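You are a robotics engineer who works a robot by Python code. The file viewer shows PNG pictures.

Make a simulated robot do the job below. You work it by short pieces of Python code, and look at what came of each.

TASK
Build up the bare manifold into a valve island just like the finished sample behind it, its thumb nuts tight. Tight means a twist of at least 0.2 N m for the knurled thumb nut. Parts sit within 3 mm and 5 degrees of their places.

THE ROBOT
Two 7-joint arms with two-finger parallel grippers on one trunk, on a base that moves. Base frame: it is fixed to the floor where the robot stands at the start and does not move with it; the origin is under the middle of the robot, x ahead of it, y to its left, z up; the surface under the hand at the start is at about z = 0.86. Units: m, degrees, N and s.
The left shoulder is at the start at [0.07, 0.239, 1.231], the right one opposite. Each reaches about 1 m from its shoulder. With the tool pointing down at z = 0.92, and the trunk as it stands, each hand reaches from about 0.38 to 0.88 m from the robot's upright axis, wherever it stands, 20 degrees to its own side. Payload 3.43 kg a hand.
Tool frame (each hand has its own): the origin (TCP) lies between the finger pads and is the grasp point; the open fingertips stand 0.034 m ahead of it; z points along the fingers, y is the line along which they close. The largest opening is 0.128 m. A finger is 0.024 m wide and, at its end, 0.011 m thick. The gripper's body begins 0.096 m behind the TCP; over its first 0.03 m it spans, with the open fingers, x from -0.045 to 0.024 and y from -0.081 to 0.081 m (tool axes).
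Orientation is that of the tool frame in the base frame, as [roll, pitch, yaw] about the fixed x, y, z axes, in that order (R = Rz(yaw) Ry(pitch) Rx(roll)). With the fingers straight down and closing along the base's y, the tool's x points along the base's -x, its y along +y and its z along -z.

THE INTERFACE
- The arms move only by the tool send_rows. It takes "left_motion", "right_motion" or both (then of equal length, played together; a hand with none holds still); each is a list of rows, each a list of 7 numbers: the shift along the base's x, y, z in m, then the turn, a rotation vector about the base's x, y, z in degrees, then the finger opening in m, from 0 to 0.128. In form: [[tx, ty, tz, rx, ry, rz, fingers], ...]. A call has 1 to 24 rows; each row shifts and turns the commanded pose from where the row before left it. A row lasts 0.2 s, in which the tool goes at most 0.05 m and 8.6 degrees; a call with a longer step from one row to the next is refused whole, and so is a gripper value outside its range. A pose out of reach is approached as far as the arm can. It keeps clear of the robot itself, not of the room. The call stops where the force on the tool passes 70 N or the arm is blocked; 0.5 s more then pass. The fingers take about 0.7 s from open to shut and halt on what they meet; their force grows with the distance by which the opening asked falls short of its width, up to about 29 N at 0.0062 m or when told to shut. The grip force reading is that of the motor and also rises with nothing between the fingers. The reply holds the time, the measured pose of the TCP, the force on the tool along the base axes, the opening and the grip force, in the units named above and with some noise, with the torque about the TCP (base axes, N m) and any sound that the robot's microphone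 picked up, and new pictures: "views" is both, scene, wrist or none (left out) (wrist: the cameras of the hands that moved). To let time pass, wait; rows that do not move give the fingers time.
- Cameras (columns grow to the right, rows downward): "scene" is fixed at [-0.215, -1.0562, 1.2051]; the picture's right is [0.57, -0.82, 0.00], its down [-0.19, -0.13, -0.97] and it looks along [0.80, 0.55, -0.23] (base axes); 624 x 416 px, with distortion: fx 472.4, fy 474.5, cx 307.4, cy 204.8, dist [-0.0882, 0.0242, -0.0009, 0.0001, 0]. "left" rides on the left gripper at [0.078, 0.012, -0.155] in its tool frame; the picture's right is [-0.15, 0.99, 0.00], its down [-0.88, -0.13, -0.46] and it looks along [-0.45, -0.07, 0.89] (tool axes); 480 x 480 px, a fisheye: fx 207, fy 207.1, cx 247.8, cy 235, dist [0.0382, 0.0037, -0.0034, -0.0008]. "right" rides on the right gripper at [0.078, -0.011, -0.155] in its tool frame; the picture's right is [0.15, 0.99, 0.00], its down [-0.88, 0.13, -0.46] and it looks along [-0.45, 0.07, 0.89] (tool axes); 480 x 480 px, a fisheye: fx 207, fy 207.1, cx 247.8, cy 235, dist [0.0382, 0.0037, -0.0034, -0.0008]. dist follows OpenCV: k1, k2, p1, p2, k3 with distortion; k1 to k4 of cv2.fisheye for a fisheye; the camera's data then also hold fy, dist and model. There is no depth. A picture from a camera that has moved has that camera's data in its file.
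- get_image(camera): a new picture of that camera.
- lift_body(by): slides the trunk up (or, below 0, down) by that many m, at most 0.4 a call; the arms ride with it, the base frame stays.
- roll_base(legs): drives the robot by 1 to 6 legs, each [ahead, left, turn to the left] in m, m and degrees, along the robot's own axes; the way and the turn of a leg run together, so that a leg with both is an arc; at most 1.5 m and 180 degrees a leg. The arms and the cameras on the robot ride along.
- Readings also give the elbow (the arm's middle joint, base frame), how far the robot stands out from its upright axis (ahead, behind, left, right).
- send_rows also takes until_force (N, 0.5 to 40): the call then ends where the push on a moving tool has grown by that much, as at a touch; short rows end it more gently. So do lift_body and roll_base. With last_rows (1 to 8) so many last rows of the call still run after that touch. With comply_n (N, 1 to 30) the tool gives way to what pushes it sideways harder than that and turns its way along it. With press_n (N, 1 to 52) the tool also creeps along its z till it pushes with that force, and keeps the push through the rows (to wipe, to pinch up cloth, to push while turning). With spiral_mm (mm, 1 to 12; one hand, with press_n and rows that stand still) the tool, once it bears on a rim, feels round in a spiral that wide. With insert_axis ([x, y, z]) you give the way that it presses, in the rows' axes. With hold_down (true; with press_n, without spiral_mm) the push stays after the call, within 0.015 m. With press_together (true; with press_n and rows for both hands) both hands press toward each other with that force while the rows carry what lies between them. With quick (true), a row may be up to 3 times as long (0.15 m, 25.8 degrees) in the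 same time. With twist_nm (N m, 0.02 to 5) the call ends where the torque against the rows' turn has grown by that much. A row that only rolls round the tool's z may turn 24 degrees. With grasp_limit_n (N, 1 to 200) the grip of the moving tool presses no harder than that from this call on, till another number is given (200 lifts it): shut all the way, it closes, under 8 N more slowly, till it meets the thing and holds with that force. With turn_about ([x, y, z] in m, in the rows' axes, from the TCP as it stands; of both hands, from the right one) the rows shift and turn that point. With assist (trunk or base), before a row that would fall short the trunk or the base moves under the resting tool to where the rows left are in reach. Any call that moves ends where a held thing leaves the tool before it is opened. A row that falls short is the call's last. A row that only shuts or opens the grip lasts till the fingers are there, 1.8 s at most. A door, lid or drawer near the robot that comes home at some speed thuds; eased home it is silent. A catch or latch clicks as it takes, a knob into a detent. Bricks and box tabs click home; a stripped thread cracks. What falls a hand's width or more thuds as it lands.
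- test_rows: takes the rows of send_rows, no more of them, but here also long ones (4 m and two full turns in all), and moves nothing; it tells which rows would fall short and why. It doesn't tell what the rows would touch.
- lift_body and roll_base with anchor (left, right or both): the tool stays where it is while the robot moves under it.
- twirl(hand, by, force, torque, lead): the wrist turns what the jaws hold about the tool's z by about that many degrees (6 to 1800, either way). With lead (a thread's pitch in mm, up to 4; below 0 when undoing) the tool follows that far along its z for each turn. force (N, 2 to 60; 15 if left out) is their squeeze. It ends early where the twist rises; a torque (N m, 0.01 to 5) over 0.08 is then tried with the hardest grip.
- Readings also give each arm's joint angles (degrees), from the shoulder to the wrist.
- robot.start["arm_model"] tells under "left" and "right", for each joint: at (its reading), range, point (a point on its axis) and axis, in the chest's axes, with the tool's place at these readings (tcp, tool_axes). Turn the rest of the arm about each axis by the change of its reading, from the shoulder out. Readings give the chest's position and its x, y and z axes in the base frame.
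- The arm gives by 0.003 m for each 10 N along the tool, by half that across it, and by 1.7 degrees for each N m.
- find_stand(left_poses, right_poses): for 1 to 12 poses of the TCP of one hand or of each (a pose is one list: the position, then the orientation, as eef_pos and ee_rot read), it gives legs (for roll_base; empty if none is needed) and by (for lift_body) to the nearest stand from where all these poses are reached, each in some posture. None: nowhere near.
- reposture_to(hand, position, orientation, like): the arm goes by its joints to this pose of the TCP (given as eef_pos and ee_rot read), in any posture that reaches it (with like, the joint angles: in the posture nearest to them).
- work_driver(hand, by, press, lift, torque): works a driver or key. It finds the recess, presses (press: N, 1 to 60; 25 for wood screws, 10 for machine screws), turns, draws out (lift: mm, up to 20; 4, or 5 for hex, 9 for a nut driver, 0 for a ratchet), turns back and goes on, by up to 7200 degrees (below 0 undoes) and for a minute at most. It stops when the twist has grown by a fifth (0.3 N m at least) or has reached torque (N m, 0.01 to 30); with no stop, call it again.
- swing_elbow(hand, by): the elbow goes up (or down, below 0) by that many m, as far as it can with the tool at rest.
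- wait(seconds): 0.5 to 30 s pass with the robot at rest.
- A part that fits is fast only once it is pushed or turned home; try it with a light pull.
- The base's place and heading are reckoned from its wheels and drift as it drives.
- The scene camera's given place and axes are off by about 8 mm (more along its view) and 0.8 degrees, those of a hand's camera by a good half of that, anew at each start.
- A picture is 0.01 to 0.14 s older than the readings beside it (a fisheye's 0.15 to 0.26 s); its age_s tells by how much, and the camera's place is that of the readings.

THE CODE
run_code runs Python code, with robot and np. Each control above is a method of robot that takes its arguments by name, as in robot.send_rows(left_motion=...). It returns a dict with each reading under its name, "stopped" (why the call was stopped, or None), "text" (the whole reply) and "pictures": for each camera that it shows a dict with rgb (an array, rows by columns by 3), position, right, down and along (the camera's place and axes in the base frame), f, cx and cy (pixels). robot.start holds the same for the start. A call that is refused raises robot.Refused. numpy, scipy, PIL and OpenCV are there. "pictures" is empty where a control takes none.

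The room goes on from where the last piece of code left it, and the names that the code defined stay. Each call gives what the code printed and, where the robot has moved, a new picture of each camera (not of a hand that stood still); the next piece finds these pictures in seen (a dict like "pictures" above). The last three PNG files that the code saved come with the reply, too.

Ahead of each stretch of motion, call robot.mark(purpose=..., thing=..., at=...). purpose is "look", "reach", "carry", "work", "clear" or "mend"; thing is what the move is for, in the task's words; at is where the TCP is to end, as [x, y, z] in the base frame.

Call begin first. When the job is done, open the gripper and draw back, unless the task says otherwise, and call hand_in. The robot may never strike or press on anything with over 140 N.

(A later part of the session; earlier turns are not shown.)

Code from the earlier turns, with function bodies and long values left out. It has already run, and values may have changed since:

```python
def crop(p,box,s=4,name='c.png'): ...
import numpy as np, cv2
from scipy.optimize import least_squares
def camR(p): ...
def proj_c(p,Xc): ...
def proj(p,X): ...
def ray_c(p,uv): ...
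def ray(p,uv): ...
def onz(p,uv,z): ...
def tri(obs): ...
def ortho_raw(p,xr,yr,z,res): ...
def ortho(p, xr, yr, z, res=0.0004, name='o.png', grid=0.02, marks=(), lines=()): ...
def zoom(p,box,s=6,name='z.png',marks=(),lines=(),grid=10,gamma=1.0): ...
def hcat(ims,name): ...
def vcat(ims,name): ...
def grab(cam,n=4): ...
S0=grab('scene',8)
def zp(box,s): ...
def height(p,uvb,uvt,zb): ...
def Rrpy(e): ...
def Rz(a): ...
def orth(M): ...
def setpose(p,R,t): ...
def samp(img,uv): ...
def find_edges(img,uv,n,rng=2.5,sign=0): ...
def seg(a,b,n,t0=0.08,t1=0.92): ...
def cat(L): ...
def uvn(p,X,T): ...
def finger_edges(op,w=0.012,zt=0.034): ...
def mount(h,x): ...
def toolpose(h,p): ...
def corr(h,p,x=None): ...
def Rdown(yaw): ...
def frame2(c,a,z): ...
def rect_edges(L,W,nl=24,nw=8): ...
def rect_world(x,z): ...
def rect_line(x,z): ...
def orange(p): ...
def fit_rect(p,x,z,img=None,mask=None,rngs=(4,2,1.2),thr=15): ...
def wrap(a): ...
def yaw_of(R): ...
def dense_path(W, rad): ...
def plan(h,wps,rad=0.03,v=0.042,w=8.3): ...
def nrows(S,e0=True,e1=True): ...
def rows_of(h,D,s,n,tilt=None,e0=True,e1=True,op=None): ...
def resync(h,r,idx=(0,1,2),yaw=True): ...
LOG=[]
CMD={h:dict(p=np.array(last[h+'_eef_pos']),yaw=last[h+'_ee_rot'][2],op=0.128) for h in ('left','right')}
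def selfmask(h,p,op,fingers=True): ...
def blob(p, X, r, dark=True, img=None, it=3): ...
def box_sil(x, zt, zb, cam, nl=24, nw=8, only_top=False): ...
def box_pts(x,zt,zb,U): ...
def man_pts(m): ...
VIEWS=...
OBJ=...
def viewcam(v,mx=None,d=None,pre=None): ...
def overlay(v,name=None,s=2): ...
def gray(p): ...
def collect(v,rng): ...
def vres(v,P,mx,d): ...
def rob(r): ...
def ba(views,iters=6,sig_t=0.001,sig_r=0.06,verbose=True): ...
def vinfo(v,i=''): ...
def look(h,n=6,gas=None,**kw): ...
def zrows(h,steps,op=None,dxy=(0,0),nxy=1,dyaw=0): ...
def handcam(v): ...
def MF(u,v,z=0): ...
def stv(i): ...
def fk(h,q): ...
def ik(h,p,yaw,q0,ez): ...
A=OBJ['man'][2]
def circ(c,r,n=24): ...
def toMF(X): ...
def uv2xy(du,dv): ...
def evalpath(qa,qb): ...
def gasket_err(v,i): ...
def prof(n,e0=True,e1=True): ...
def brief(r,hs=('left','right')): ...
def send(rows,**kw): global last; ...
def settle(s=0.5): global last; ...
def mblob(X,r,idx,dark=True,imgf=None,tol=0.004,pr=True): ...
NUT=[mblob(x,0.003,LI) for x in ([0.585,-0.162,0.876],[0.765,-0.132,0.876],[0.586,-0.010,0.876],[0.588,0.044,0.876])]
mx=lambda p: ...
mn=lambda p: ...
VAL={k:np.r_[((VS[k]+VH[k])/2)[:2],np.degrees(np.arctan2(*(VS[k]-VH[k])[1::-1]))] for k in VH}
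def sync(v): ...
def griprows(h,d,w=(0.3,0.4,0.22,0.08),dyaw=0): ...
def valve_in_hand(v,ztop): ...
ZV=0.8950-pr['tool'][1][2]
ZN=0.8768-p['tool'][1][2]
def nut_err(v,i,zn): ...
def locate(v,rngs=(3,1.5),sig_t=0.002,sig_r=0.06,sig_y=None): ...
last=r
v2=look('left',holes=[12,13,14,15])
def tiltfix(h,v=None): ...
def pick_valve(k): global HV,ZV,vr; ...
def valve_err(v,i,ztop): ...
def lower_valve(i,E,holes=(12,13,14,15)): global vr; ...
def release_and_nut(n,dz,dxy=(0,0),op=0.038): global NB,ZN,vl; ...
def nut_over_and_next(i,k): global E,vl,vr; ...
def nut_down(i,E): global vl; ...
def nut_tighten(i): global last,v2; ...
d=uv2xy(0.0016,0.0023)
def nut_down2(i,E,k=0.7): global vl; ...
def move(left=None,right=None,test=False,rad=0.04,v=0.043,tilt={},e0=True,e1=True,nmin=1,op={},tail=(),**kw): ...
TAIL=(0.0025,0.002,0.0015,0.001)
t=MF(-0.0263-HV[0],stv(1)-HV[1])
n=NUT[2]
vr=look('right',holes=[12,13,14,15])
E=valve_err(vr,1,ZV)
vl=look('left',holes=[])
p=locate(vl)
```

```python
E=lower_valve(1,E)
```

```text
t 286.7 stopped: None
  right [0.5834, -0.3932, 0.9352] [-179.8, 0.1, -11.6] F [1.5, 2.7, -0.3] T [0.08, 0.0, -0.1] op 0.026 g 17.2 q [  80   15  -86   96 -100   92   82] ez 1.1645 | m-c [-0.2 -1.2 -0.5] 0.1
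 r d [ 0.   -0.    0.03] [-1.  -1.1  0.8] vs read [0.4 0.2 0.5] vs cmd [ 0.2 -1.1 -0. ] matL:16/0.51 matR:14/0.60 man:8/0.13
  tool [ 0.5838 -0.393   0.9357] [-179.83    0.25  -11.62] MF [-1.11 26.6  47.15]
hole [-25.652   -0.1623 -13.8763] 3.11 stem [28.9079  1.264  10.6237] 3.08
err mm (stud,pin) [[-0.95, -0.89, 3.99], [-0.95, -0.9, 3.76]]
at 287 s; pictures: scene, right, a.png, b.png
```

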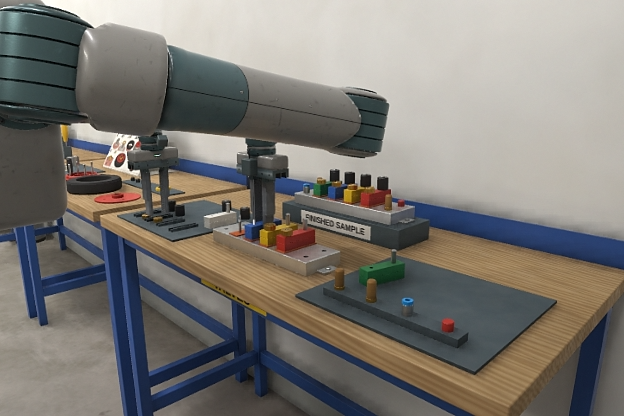

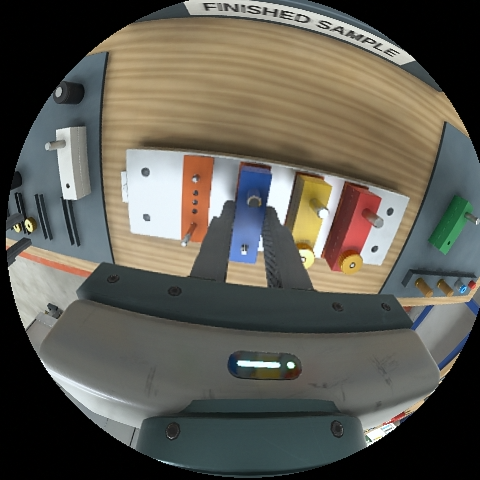

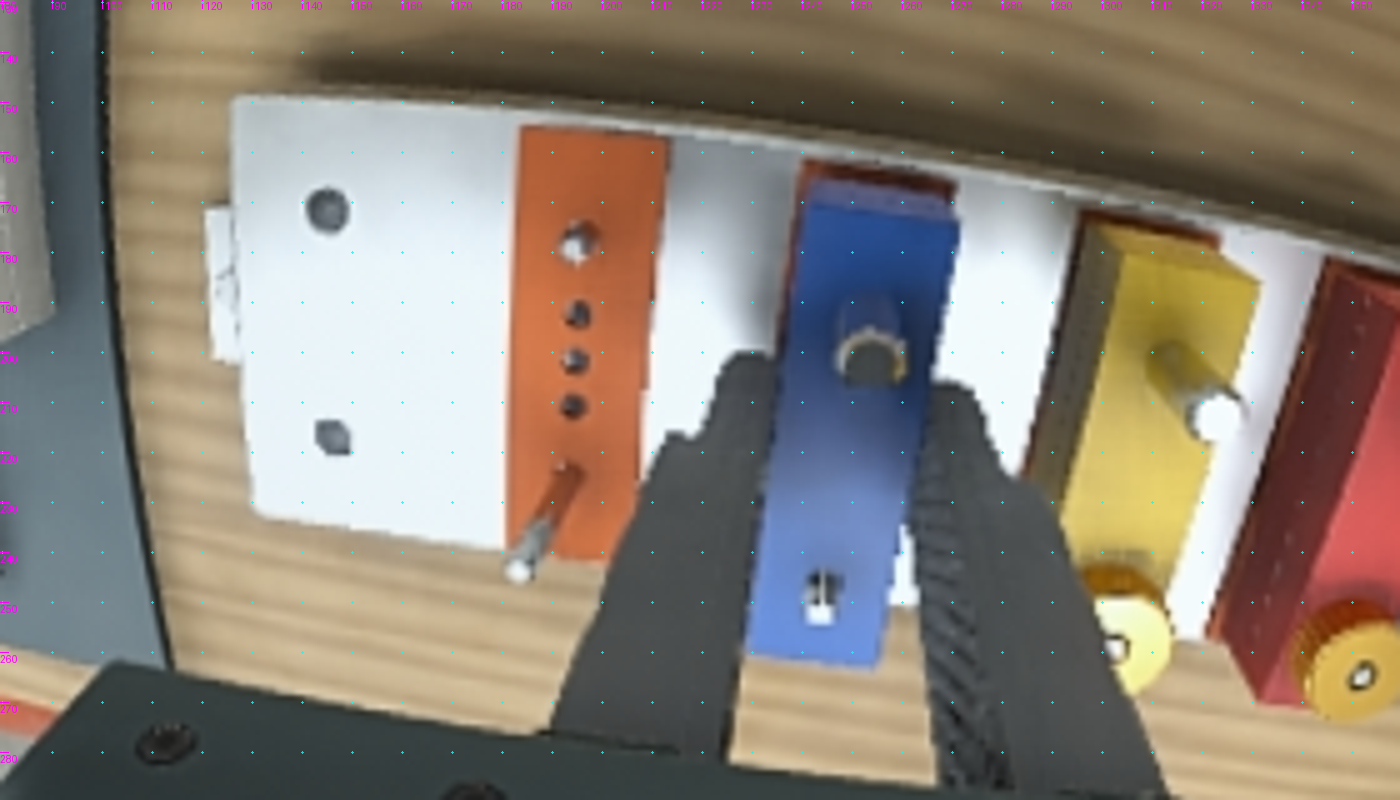

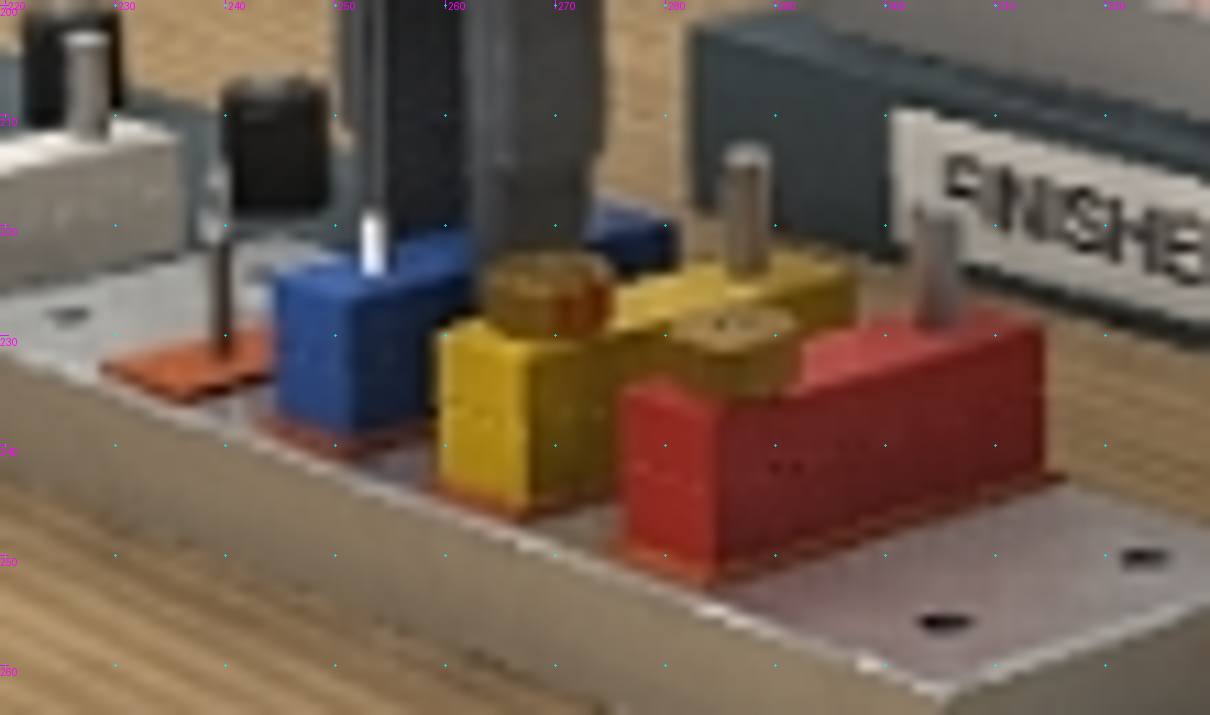

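```python
def nut_over(i,rw):
    global vl,vr,E
    assert 0.021<last['left_opening']<0.025 and last['right_opening']>0.034
    vr=look('right',holes=[12,13,14,15]); locate(vr); sync(vr)
    t=MF(-0.026-NB[0],stv(i)-NB[1])
    robot.mark(purpose='carry',thing='thumb nut',at=[float(t[0]),float(t[1]),0.963])
    r=move(right=rw,left=[(None,None,1.012),(t[0],t[1],1.02,360+A),(None,None,0.981)],v=0.045,tail=TAIL,tilt={'right':tiltfix('right',vr),'left':tiltfix('left',vl)})
    settle()
    vl=look('left',holes=[12,13,14,15]); p=locate(vl); E=nut_err(vl,i,ZN)
release_and_nut(NUT[2],-0.0018,(0.0004,0.0006))
g=VAL['green']
nut_over(1,[(None,None,1.02),(g[0],g[1],1.015,g[2],0.042),(None,None,0.922)])
```

```text
l d [-0.05  0.03  0.06] [ 0.5 -1.3  0.4] vs read [-0.7 -1.4 -0.6] vs cmd [-0.4 -1.5  1.3] matL:55/0.62
  tool [ 0.5857 -0.0126  0.9233] [-179.79   -0.06 -101.42] MF [-75.76 399.64  34.73]
nut [ 0.5858 -0.0111  0.8768] 102.76535 0.0033702612228103503
t 288.8 stopped: None
  left [0.5868, -0.0093, 0.902] [-180.0, 0.0, -101.2] F [-0.9, -0.1, -0.7] T [0.01, 0.02, -0.04] op 0.0225 g 14.4 q [  74   67  -86  116 -100   83  -41] ez 1.1873 | m-c [0.6 0.2 0.8] 0.39
  right [0.5854, -0.3927, 0.932] [-179.9, 0.0, -11.6] F [-0.6, -0.4, -0.1] T [-0.03, -0.03, 0.0] op 0.0377 g 0.0 q [  79   15  -86   96 -100   92   82] ez 1.164 | m-c [ 1.4 -1.3 -1.9] 0.1
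 l d [-0.05  0.   -0.02] [ 0.1 -1.9  0.2] vs read [-0.  -1.8 -0.1] vs cmd [ 0.6 -1.5  0.7] matL:48/0.51
  tool [ 0.5868 -0.0111  0.9019] [ 179.97   -0.19 -101.41] MF [-75.   401.36  13.42]
nut in hand [ -0.3822   0.1547 -25.1438] 89.32593 0.0034120767024689753
 r d [0.09 0.02 0.05] [-1.5  0.9 -0.3] vs read [-0.7 -0.9 -0.6] vs cmd [ 0.6 -2.2 -2.5] matL:18/0.63 matR:13/0.37 man:8/0.20
  tool [ 0.5847 -0.3936  0.9314] [-179.91    0.05  -11.54] MF [-0.15 26.26 42.91]
t 294.3 stopped: None
  left [0.5605, -0.3879, 0.9811] [-179.9, 0.1, -11.8] F [0.2, -0.8, -0.4] T [0.01, -0.01, 0.02] op 0.0226 g 17.1 q [ 84  19 -84 104 -95  95  84] ez 1.1941 | m-c [ 0.6 -0.5  0.1] -0.21
  right [0.5507, -0.7062, 0.9226] [179.9, 0.0, -25.3] F [-0.3, -0.7, 0.2] T [-0.01, -0.02, 0.0] op 0.0407 g 0.1 q [ 77  50 -82 103 -99  90  67] ez 1.1675 | m-c [-0.9  1.1  0.6] 0.3
 l d [-0.01 -0.02 -0.05] [0.3 0.5 0.7] vs read [ 0.8 -0.1 -0.7] vs cmd [ 1.  -0.5 -0.5] matL:40/0.55 matR:22/0.48 man:8/0.31
  tool [ 0.5609 -0.3879  0.9805] [179.94  -0.05 -11.81] MF [-24.57  27.05  91.93]
nut in hand [ -0.5694   0.2363 -25.1438] 3.12 err mm [ 0.89 -0.22 55.79]
at 295 s; pictures: scene, right, left
```

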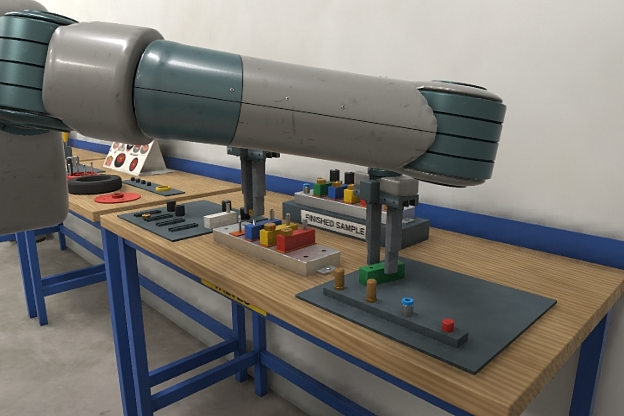

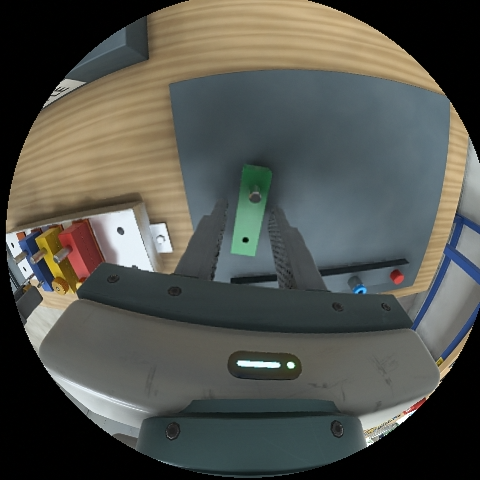

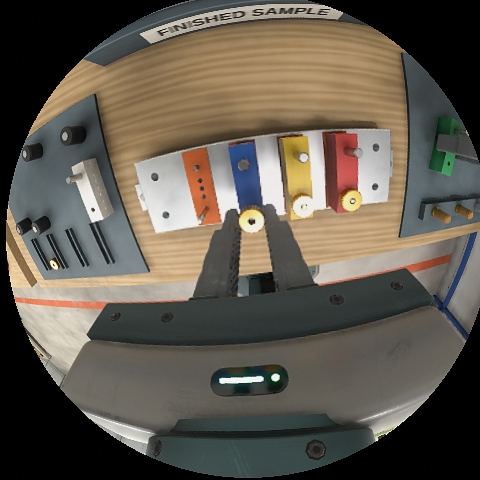

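```python
E=nut_down2(1,E,0.8)
if abs(E[2]-0.0372)<0.0018: nut_tighten(1)
```

```text
t 298.8 stopped: stopped in row 18 (left hand): the force on the tool changed by as much as was asked; the commanded pose now lies on the row's line, as far along as the tool got
  left [0.5596, -0.3878, 0.9636] [-179.8, 0.3, -11.7] F [1.0, -1.5, -0.7] T [-0.08, -0.09, 0.01] op 0.0226 g 17.0 q [ 83  19 -85 104 -96  94  84] ez 1.1807 | m-c [ 0.5 -0.7  8. ] -0.11
 l d [ 0.04 -0.03  0.06] [-0.3 -0.6  0.2] vs read [-0.1  0.3 -1.2] vs cmd [ 0.4 -0.4 -1.2] matL:36/0.59 matR:18/0.48 man:8/0.39
  tool [ 0.5595 -0.3875  0.9624] [-179.88    0.16  -11.83] MF [-26.05  27.14  73.82]
nut in hand [ -0.9243   0.2067 -25.1438] 2.5 err mm [-1.07 -0.04 37.68]
t 302.4 stopped: None
  left [0.561, -0.3882, 0.9632] [180.0, 0.4, 115.4] F [3.3, -1.3, 3.6] T [-0.18, -0.07, 0.02] op 0.0226 g 17.2 q [  87   19  -91  105  -94   89 -148] ez 1.2087 | m-c [ 1.9 -1.1  0.3] -0.01
t 365.0 stopped: the twist at the wrist rose to the torque asked for
  >> fingers rolled: 1235.0
  >> strokes: 10
  >> stopped: the twist at the wrist rose to the torque asked for
  left [0.5598, -0.3878, 0.9574] [180.0, -1.1, -160.9] F [0.1, -0.5, -0.3] T [0.03, -0.02, 0.02] op 0.0353 g 0.1 q [ 81  19 -84 104 -96  94 -66] ez 1.1719 | m-c [ 0.7 -0.7 -5.8] 83.69
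 l d [-0.08 -0.04 -0.71] [-1.1 -0.3 -0.2] vs read [-0.7  0.6  0.5] vs cmd [-0.7  0.6  0.5] matL:30/0.35 matR:15/0.47 man:6/0.68
  tool [ 0.5591 -0.3872  0.9579] [-179.93   -1.07 -161.69] MF [-26.46  27.4   69.42]
at 365 s; pictures: scene, left, a.png, b.png
```

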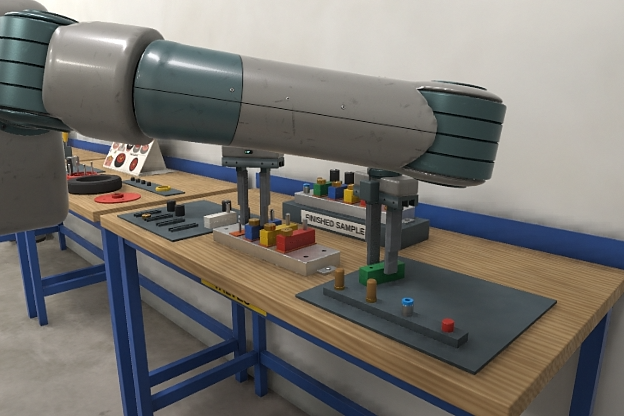

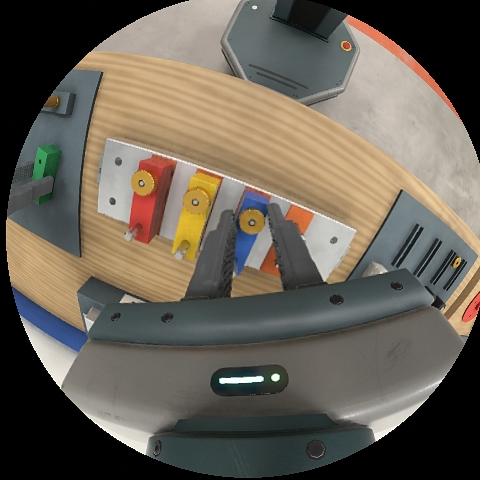

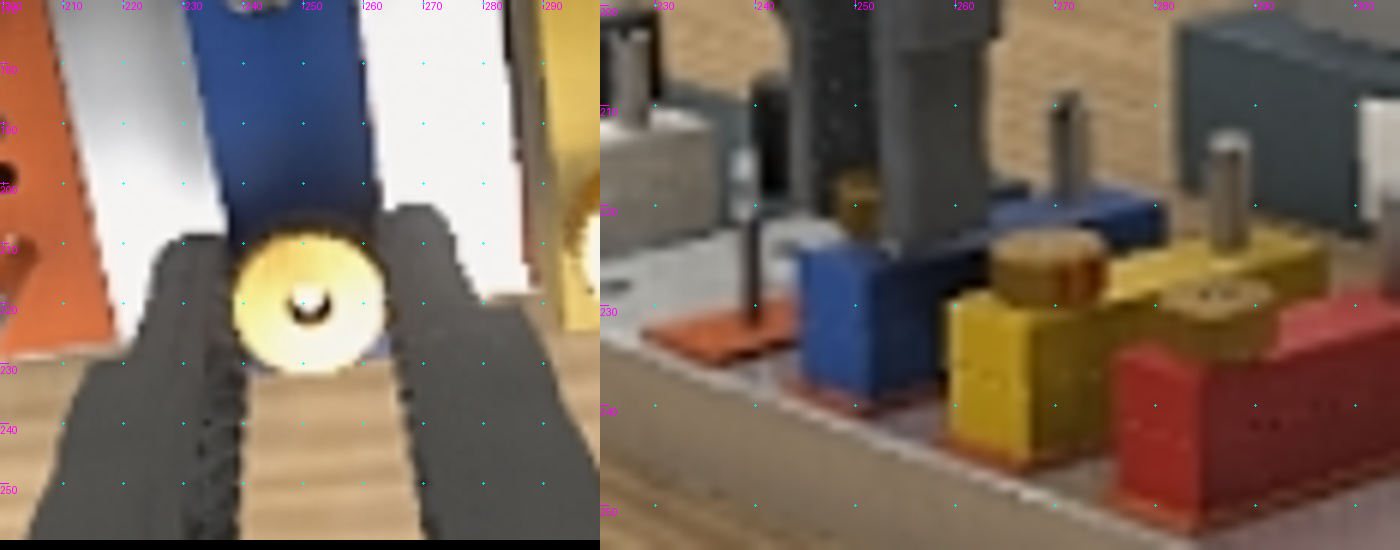

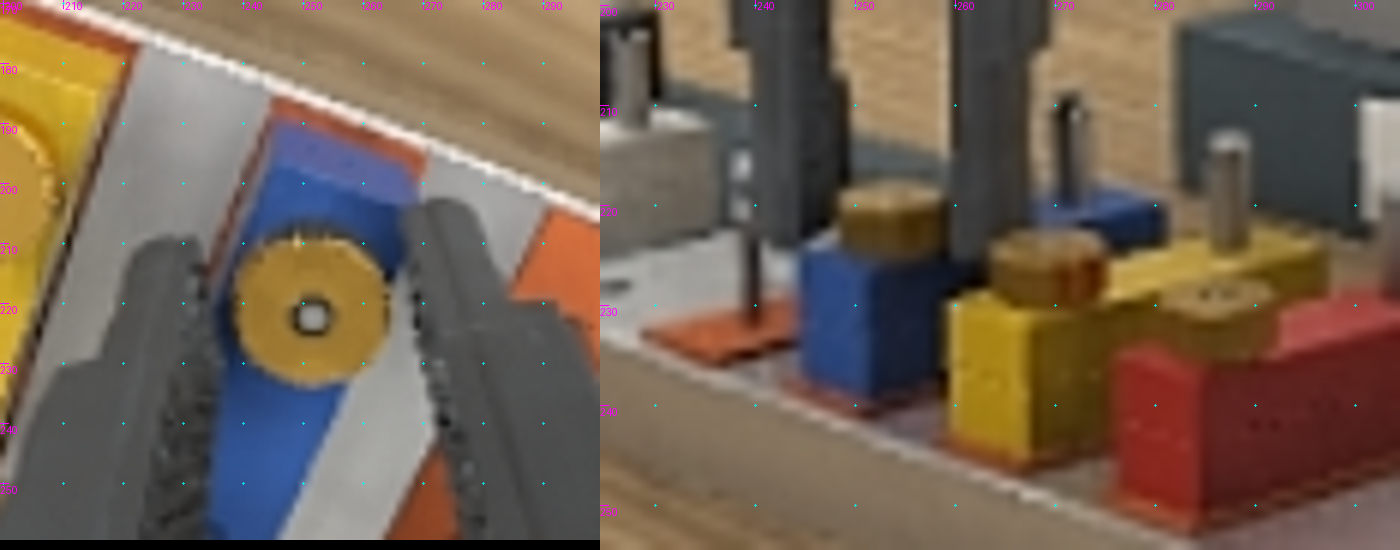

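```python
sync(v2); CMD['left']['yaw']+=wrap(last['left_ee_rot'][2]-CMD['left']['yaw'])
pick_valve('green')
assert 0.024<last['right_opening']<0.028
t=MF(-0.026-HV[0],stv(0)-HV[1]); n=NUT[3]
robot.mark(purpose='carry',thing='green valve',at=[float(t[0]),float(t[1]),0.933])
print(CMD)
r=move(right=[(None,None,1.022),(t[0],t[1],1.03,A),(None,None,0.989)],left=[(None,None,1.005),(n[0],n[1],1.0,270+A,0.034),(None,None,0.922)],v=0.045,tail=TAIL,tilt={'right':tiltfix('right',vr),'left':tiltfix('left',v2)})
settle()
vr=look('right',holes=[13,14,15]); pr=locate(vr); E=valve_err(vr,0,ZV)
vl=look('left',holes=[]); p=locate(vl)
zoom(p,(170,140,330,290),6,'a.png')
zoom(pr,(140,130,420,290),5,'b.png',marks=man_pts(OBJ['man'])[12:])
```

```text
r d [-0.   -0.03 -0.06] [-2.1 -1.4  1.1] vs read [ 1.2 -0.7  1.1] vs cmd [-0.2  0.7  1.3] matR:57/0.45
  tool [ 0.5515 -0.7067  0.9233] [179.96   0.18 -25.47] MF [  30.29 -287.13   34.73]
t 367.1 stopped: None
  right [0.5521, -0.7067, 0.9073] [-180.0, 0.4, -25.2] F [-0.2, 0.7, 0.1] T [0.01, 0.01, -0.01] op 0.0257 g 17.5 q [  76   50  -82  102 -100   89   66] ez 1.1591 | m-c [0.3 1.3 0.6] 0.53
 r d [ 0.    0.   -0.02] [-2.2  1.1  0.8] vs read [-0.  -0.4 -0.5] vs cmd [0.3 0.9 0. ] matR:52/0.66
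  tool [ 0.5521 -0.7071  0.9068] [179.91   0.28 -25.45] MF [  30.98 -287.41   18.23]
hole [-25.9638   0.1977 -11.7625] 3.08 stem [28.4457  1.1308 12.7375] 2.95
{'left': {'p': array([ 0.5591, -0.3872,  0.9579]), 'yaw': np.float64(199.09999999999997), 'op': 0.0353}, 'right': {'p': array([ 0.5521, -0.7071,  0.9068]), 'yaw': np.float64(-25.445394260637), 'op': np.float64(0.0)}}
t 372.2 stopped: None
  left [0.5877, 0.0403, 0.9215] [-179.8, 0.0, -101.4] F [0.8, -0.9, -0.2] T [-0.01, 0.04, -0.02] op 0.0353 g 0.0 q [ 74  73 -82 115 -98  85 -48] ez 1.1918 | m-c [-0.6 -1.3 -0.5] 0.19
  right [0.5949, -0.3393, 0.9897] [-180.0, -0.1, -11.6] F [0.5, -0.2, -1.1] T [0.02, -0.02, -0.02] op 0.0257 g 17.0 q [ 85   7 -83  91 -96  96  84] ez 1.1926 | m-c [-1.1 -0.5  0.7] -0.01
 r d [ 0.06 -0.01  0.04] [-1.1 -0.4  0.2] vs read [ 1.2  0.8 -0.6] vs cmd [ 0.   0.3 -0. ] matL:35/0.55 matR:27/0.49 man:6/0.37
  tool [ 0.596  -0.3385  0.989 ] [-179.98   -0.01  -11.64] MF [ -0.06  82.46 100.43]
hole [-25.935    0.1854 -11.7625] 3.1 stem [28.5129  0.8744 12.7375] 2.8
err mm (stud,pin) [[0.01, 0.28, 59.26], [0.01, 0.25, 59.27]]
 l d [-0.02  0.   -0.05] [-0.8  0.2  0.9] vs read [ 0.6  0.  -0.4] vs cmd [ 0.  -1.4 -1. ] matL:39/0.50
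  tool [0.5883 0.0402 0.921 ] [-179.93   -0.2  -101.55] MF [-83.84 451.91  32.47]
at 373 s; pictures: scene, right, left, a.png, b.png
```

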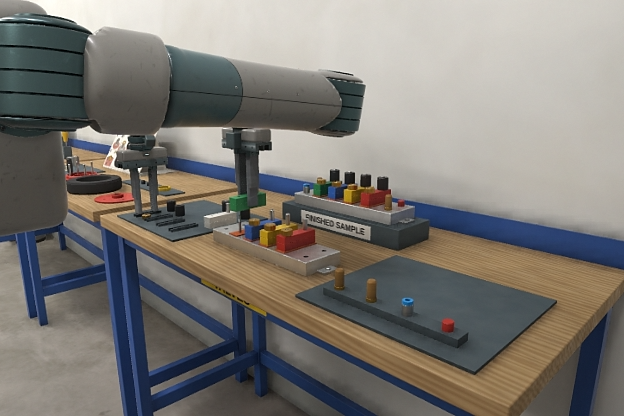

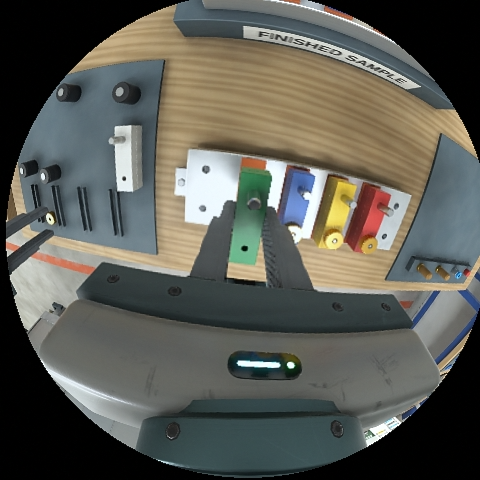

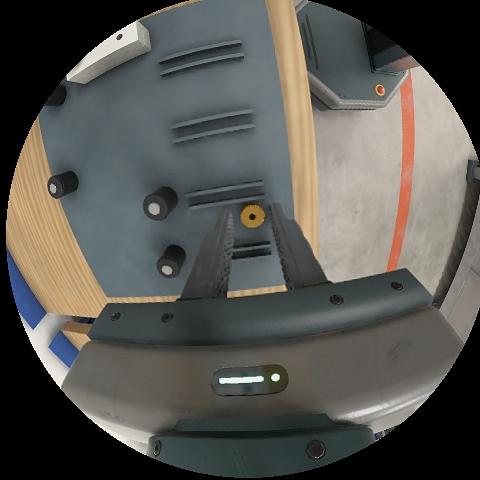

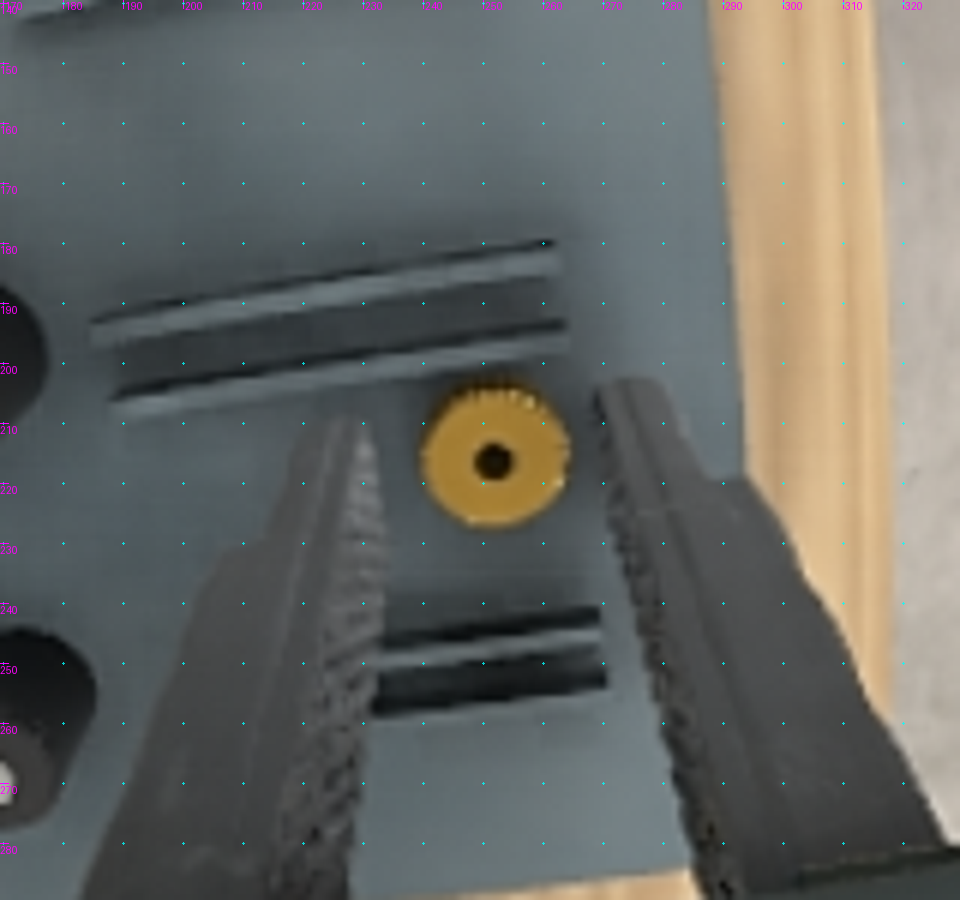

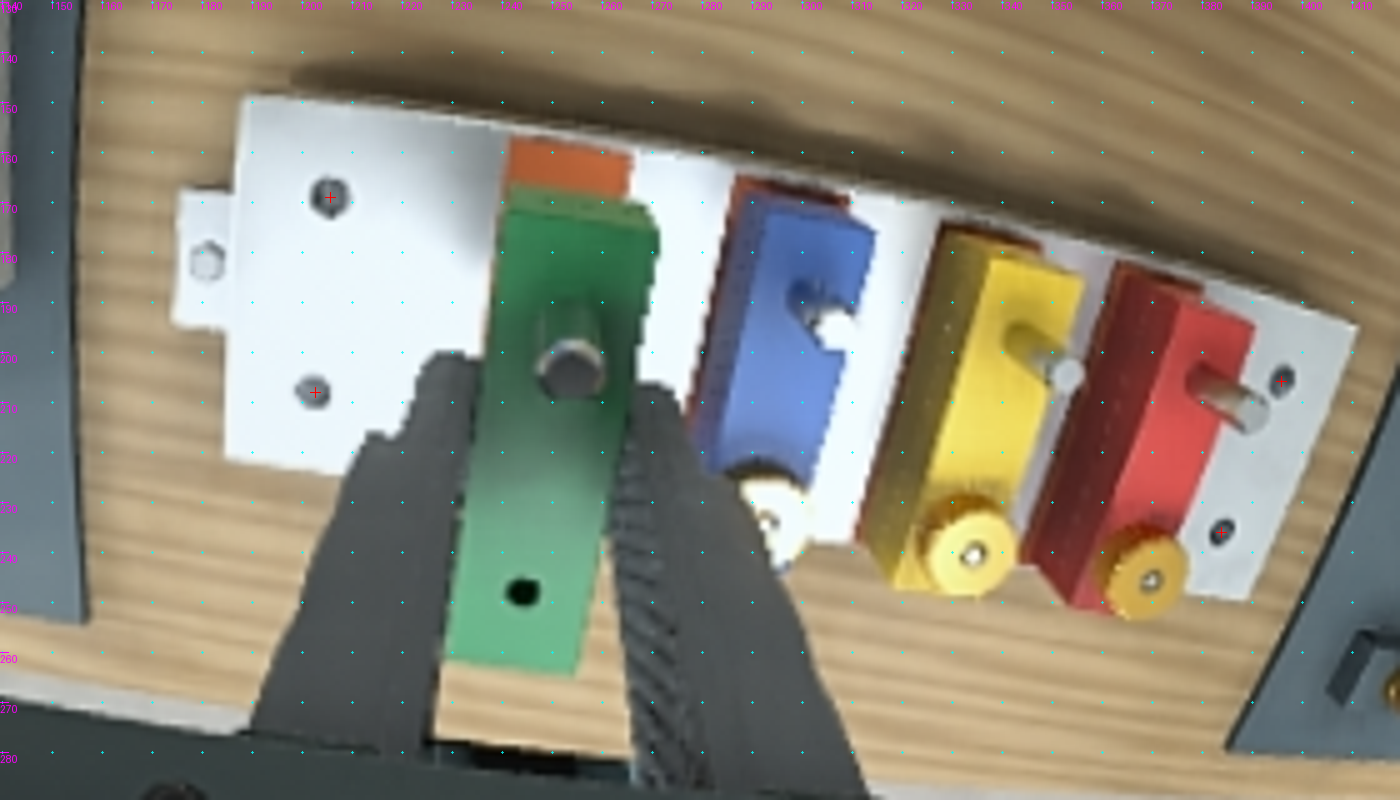

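```python
E=lower_valve(0,E-[0.0003,0,0],holes=(12,13,14))
for i,v in enumerate(VIEWS):
    if i>31 and v['h']=='right': print(i,viewcam(v)['tool'][1],round(yaw_of(viewcam(v)['tool'][0])),end=' | ')
ims=[]
FIT=[np.array(x) for x in ([0.452,-0.686,0.913],[0.438,-0.752,0.913],[0.424,-0.818,0.902],[0.410,-0.882,0.892])]
rowsI=[]
for X in FIT:
    ims=[]
    for i in (5,9,11,14,15):
        p=viewcam(VIEWS[i]); u,v=proj(p,X-[0,0,0.008]); ims.append(zoom(p,(u-20,v-16,u+20,v+16),6,None,marks=[X],grid=0,gamma=0.75))
    rowsI.append(hcat(ims,None))
vcat(rowsI,'c.png')
```

```text
t 377.7 stopped: None
  right [0.5953, -0.3374, 0.9333] [-179.9, -0.1, -11.6] F [1.2, 0.7, 2.2] T [0.01, 0.14, 0.0] op 0.0257 g 16.8 q [  80    7  -86   90 -100   93   83] ez 1.1635 | m-c [-0.7  1.7  1.4] -0.04
 r d [ 0.07 -0.    0.1 ] [-2.1 -0.5  1.6] vs read [ 0.2 -1.3  1. ] vs cmd [-0.5  0.3  2.4] matL:13/0.38 matR:14/0.48 man:6/0.21
  tool [ 0.5955 -0.3387  0.9343] [179.99   0.01 -11.6 ] MF [-0.61 82.16 45.77]
hole [-26.1049   0.0318 -11.7625] 3.38 stem [27.7926  0.5409 12.7375] 3.05
err mm (stud,pin) [[-0.72, -0.21, 4.61], [-0.72, -0.21, 4.6]]
32 [ 0.5722 -0.4467  0.9816] -12 | 34 [ 0.5726 -0.4458  0.9249] -12 | 35 [ 0.6468 -0.7831  0.9206] 80 | 37 [ 0.6476 -0.7827  0.9077] 80 | 39 [ 0.562  -0.4999  0.9905] -12 | 40 [ 0.5644 -0.4999  0.9576] -12 | 41 [ 0.5642 -0.5003  0.9339] -12 | 42 [ 0.4973 -0.9026  0.9213] 61 | 48 [ 0.4974 -0.9028  0.9213] 61 | 49 [ 0.4954 -0.9027  0.9087] 61 | 50 [ 0.5739 -0.4484  0.989 ] -12 | 52 [ 0.5745 -0.446   0.9361] -11 | 55 [ 0.5741 -0.4451  0.9309] -11 | 61 [ 0.6174 -0.9062  0.9227] 77 | 62 [ 0.6183 -0.9055  0.9089] 77 | 63 [ 0.585  -0.393   0.9873] -11 | 65 [ 0.5838 -0.393   0.9357] -12 | 68 [ 0.5847 -0.3936  0.9314] -12 | 72 [ 0.5515 -0.7067  0.9233] -25 | 73 [ 0.5521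 -0.7071  0.9068] -25 | 74 [ 0.596  -0.3385  0.989 ] -12 | 76 [ 0.5955 -0.3387  0.9343] -12 |
at 378 s; pictures: scene, right, a.png, b.png, c.png
```

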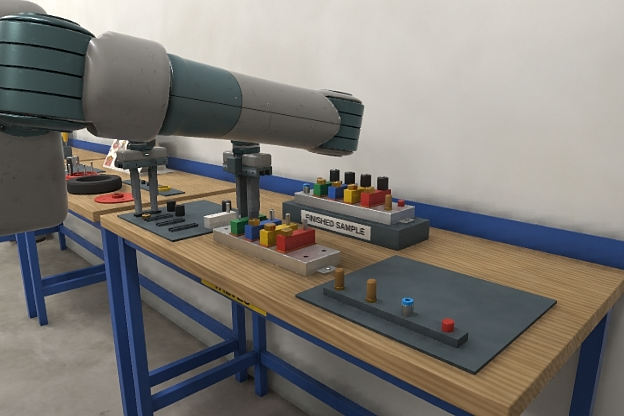

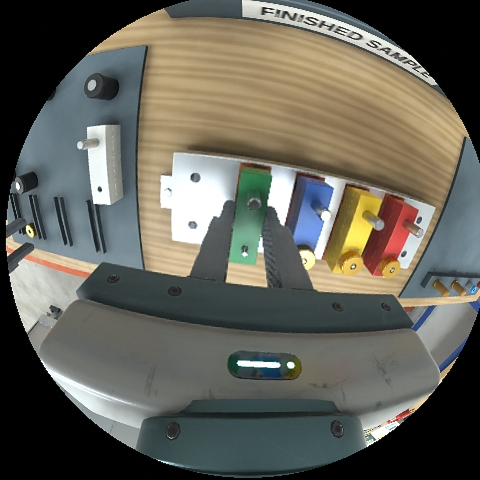

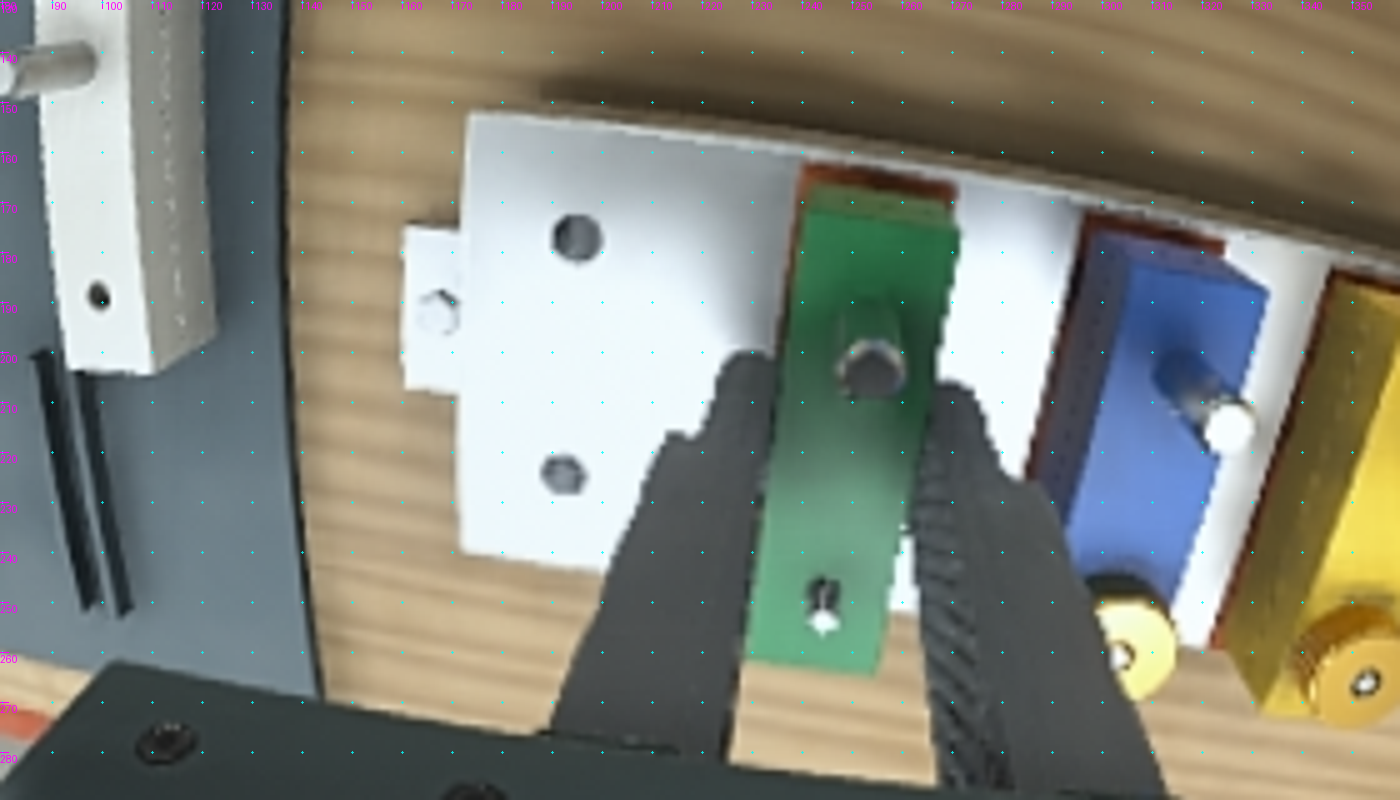

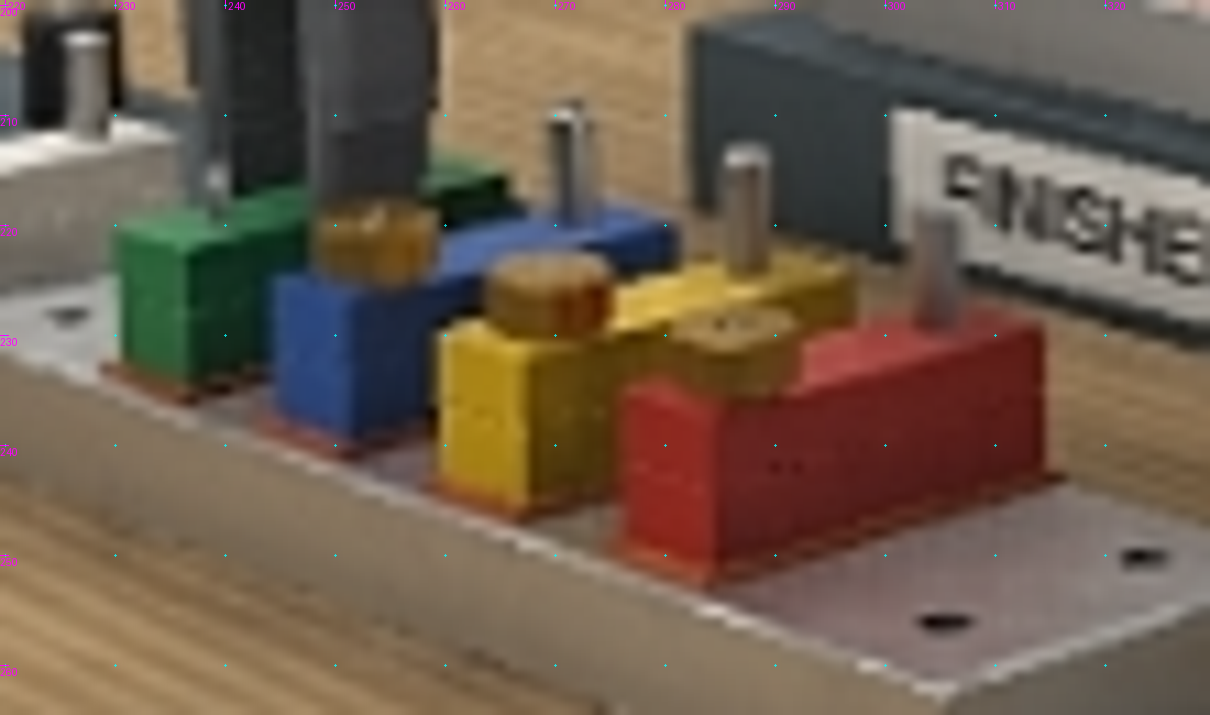

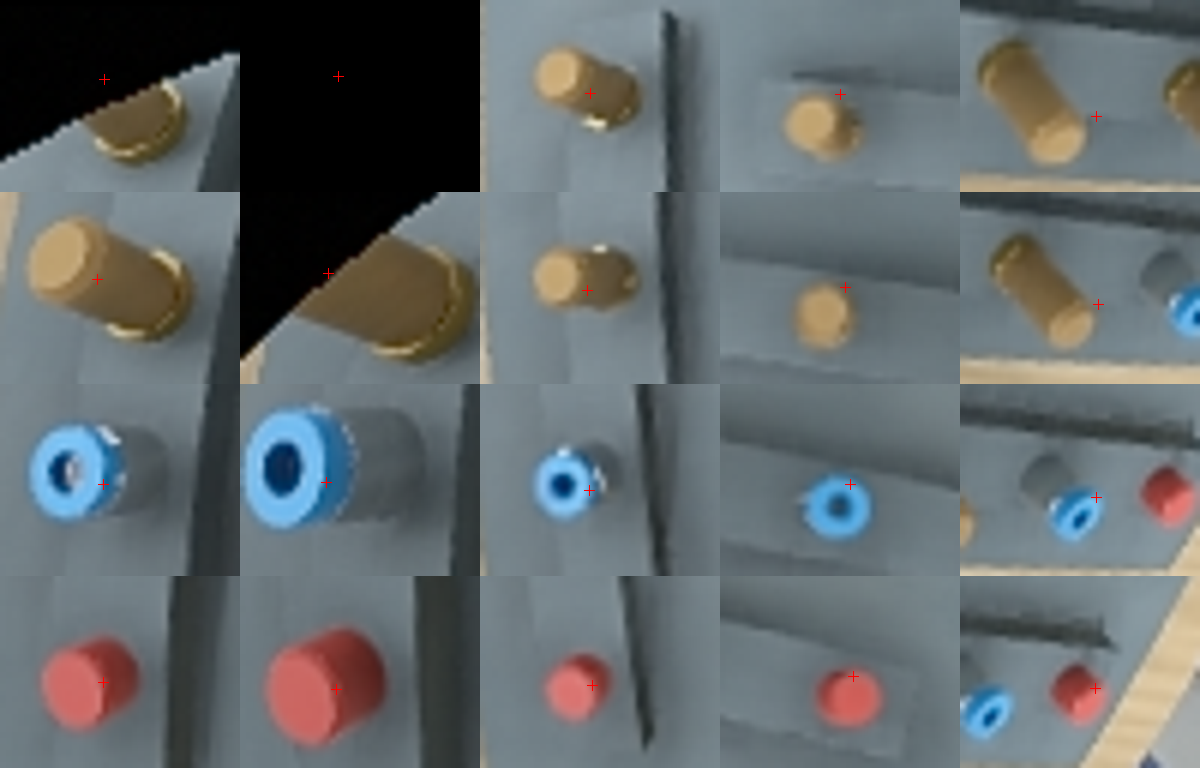

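```python
picks=[{11:(560,73),14:(811,122),15:(1056,140)},{5:(58,259),11:(556,277),14:(824,313),15:(1070,325)},{5:(66,473),9:(284,469),11:(562,485),14:(838,507),15:(1079,518)},{5:(73,689),9:(302,695),11:(573,689),14:(851,697),15:(1171,501)}]
FIT0=FIT; FIT=[]
for k,(X,pk) in enumerate(zip(FIT0,picks)):
    obs=[]
    for i,(c,r_) in pk.items():
        p=viewcam(VIEWS[i]); u,v=proj(p,X-[0,0,0.008]); j=(5,9,11,14,15).index(i)
        obs.append((p,np.array([round(u-20)+(c-240*j)/6-0.5,round(v-16)+(r_-192*k)/6-0.5])))
    Y,res=tri(obs); print(Y,np.abs(res).max(),toMF(Y)); FIT.append(Y)
def cyl_sil(p,c,r,z1,z0,n=20,ns=6,bottom=True):
    # outline points (unit x, unit y, top?) and tangents of an upright cylinder
    d=p['position'][:2]-np.array(c[:2]); D=np.linalg.norm(d); a0=np.arctan2(d[1],d[0]); h=np.arccos(min(1,r/D)); U=[];T=[]
    for a in np.linspace(a0+h,a0+2*np.pi-h,n): U.append([np.cos(a),np.sin(a),1]); T.append([-np.sin(a),np.cos(a),0])
    if D>2*r:
        for s in (1,-1):
            for t in np.linspace(0.15,0.85,ns): U.append([np.cos(a0+s*h),np.sin(a0+s*h),t]); T.append([0,0,s])
        if bottom:
            for a in np.linspace(a0-h,a0+h,n): U.append([np.cos(a),np.sin(a),0]); T.append([-np.sin(a),np.cos(a),0])
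    return np.array(U),np.array(T,float)
def cyl_pts(x,U): return np.stack([x[0]+x[2]*U[:,0],x[1]+x[2]*U[:,1],x[4]+(x[3]-x[4])*U[:,2]],1)
def fit_cyl(cams,x,imgf,free=(0,1,2,3),bottom=False,rngs=(2.5,1.2),thr=12,sides=True):
    x=np.array(x,float); free=list(free)
    for rng in rngs:
        O=[]
        for p,mk in cams:
            U,T=cyl_sil(p,x[:2],x[2],x[3],x[4],bottom=bottom)
            if not sides: k=U[:,2]==1; U,T=U[k],T[k]
            uv,n=uvn(p,cyl_pts(x,U),T); e,pk=find_edges(imgf(p),uv,n,rng); ok=(pk>thr)&mk(e)
            if ok.sum()>4: O.append((p,U[ok],e[ok],n[ok]))
        def f(y):
            z=x.copy(); z[free]=y; return np.concatenate([((proj(p,cyl_pts(z,U))-e)*n).sum(1) for p,U,e,n in O])
        s=least_squares(f,x[free],loss='cauchy',f_scale=0.3,x_scale=1e-3); x[free]=s.x
    print('cyl',(x*1000).round(2),'n',len(s.fun),'med',np.median(np.abs(s.fun)).round(2)); return x
def wc(v): p=viewcam(v); return p,selfmask(v['h'],p,v['op'])
rb=lambda p:(p['rgb'][...,0]-p['rgb'][...,2]).astype(np.float32)
cams=[wc(VIEWS[i]) for i in (5,7,9,11,14,15,20,28,35,37,39,42,49,50)]
FC=[fit_cyl(cams,[*FIT[0][:2],0.008,FIT[0][2]-.001,0.888],rb),fit_cyl(cams,[*FIT[1][:2],0.008,FIT[1][2]-.001,0.888],rb),
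    fit_cyl(cams,[*FIT[2][:2],0.0085,FIT[2][2],FIT[2][2]-0.004],rb),fit_cyl(cams,[*FIT[3][:2],0.008,FIT[3][2],0.878],rb,free=range(5),bottom=True)]
for x in FC: print(toMF([x[0],x[1],x[3]]))
hcat([zoom(grab('scene',2),(325,260,385,310),10,None),zoom(S0,(395,290,460,340),10,None)],'a.png')
zoom(S0,(375,185,415,220),20,'b.png')
```

```text
[ 0.445  -0.6769  0.9118] 0.3 [-0.08   -0.2793  0.0233]
[ 0.4304 -0.7457  0.9122] 0.9 [-0.0805 -0.3497  0.0237]
[ 0.4167 -0.8143  0.9023] 0.5 [-0.0801 -0.4197  0.0137]
[ 0.4258 -0.8803  0.9036] 28.3 [-0.0579 -0.4825  0.0151]
cyl [ 444.58 -677.62    7.6   912.39  888.  ] n 225 med 0.23
cyl [ 430.77 -746.08    7.71  912.5   888.  ] n 336 med 0.21
cyl [ 416.82 -814.56    8.35  903.15  898.27] n 424 med 0.15
cyl [ 426.34 -887.65   14.9   894.26  830.48] n 110 med 0.35
[-0.0803 -0.2801  0.0239]
[-0.08  -0.35   0.024]
[-0.0799 -0.4199  0.0146]
[-0.0559 -0.4896  0.0057]
at 378 s; pictures: a.png, b.png
```

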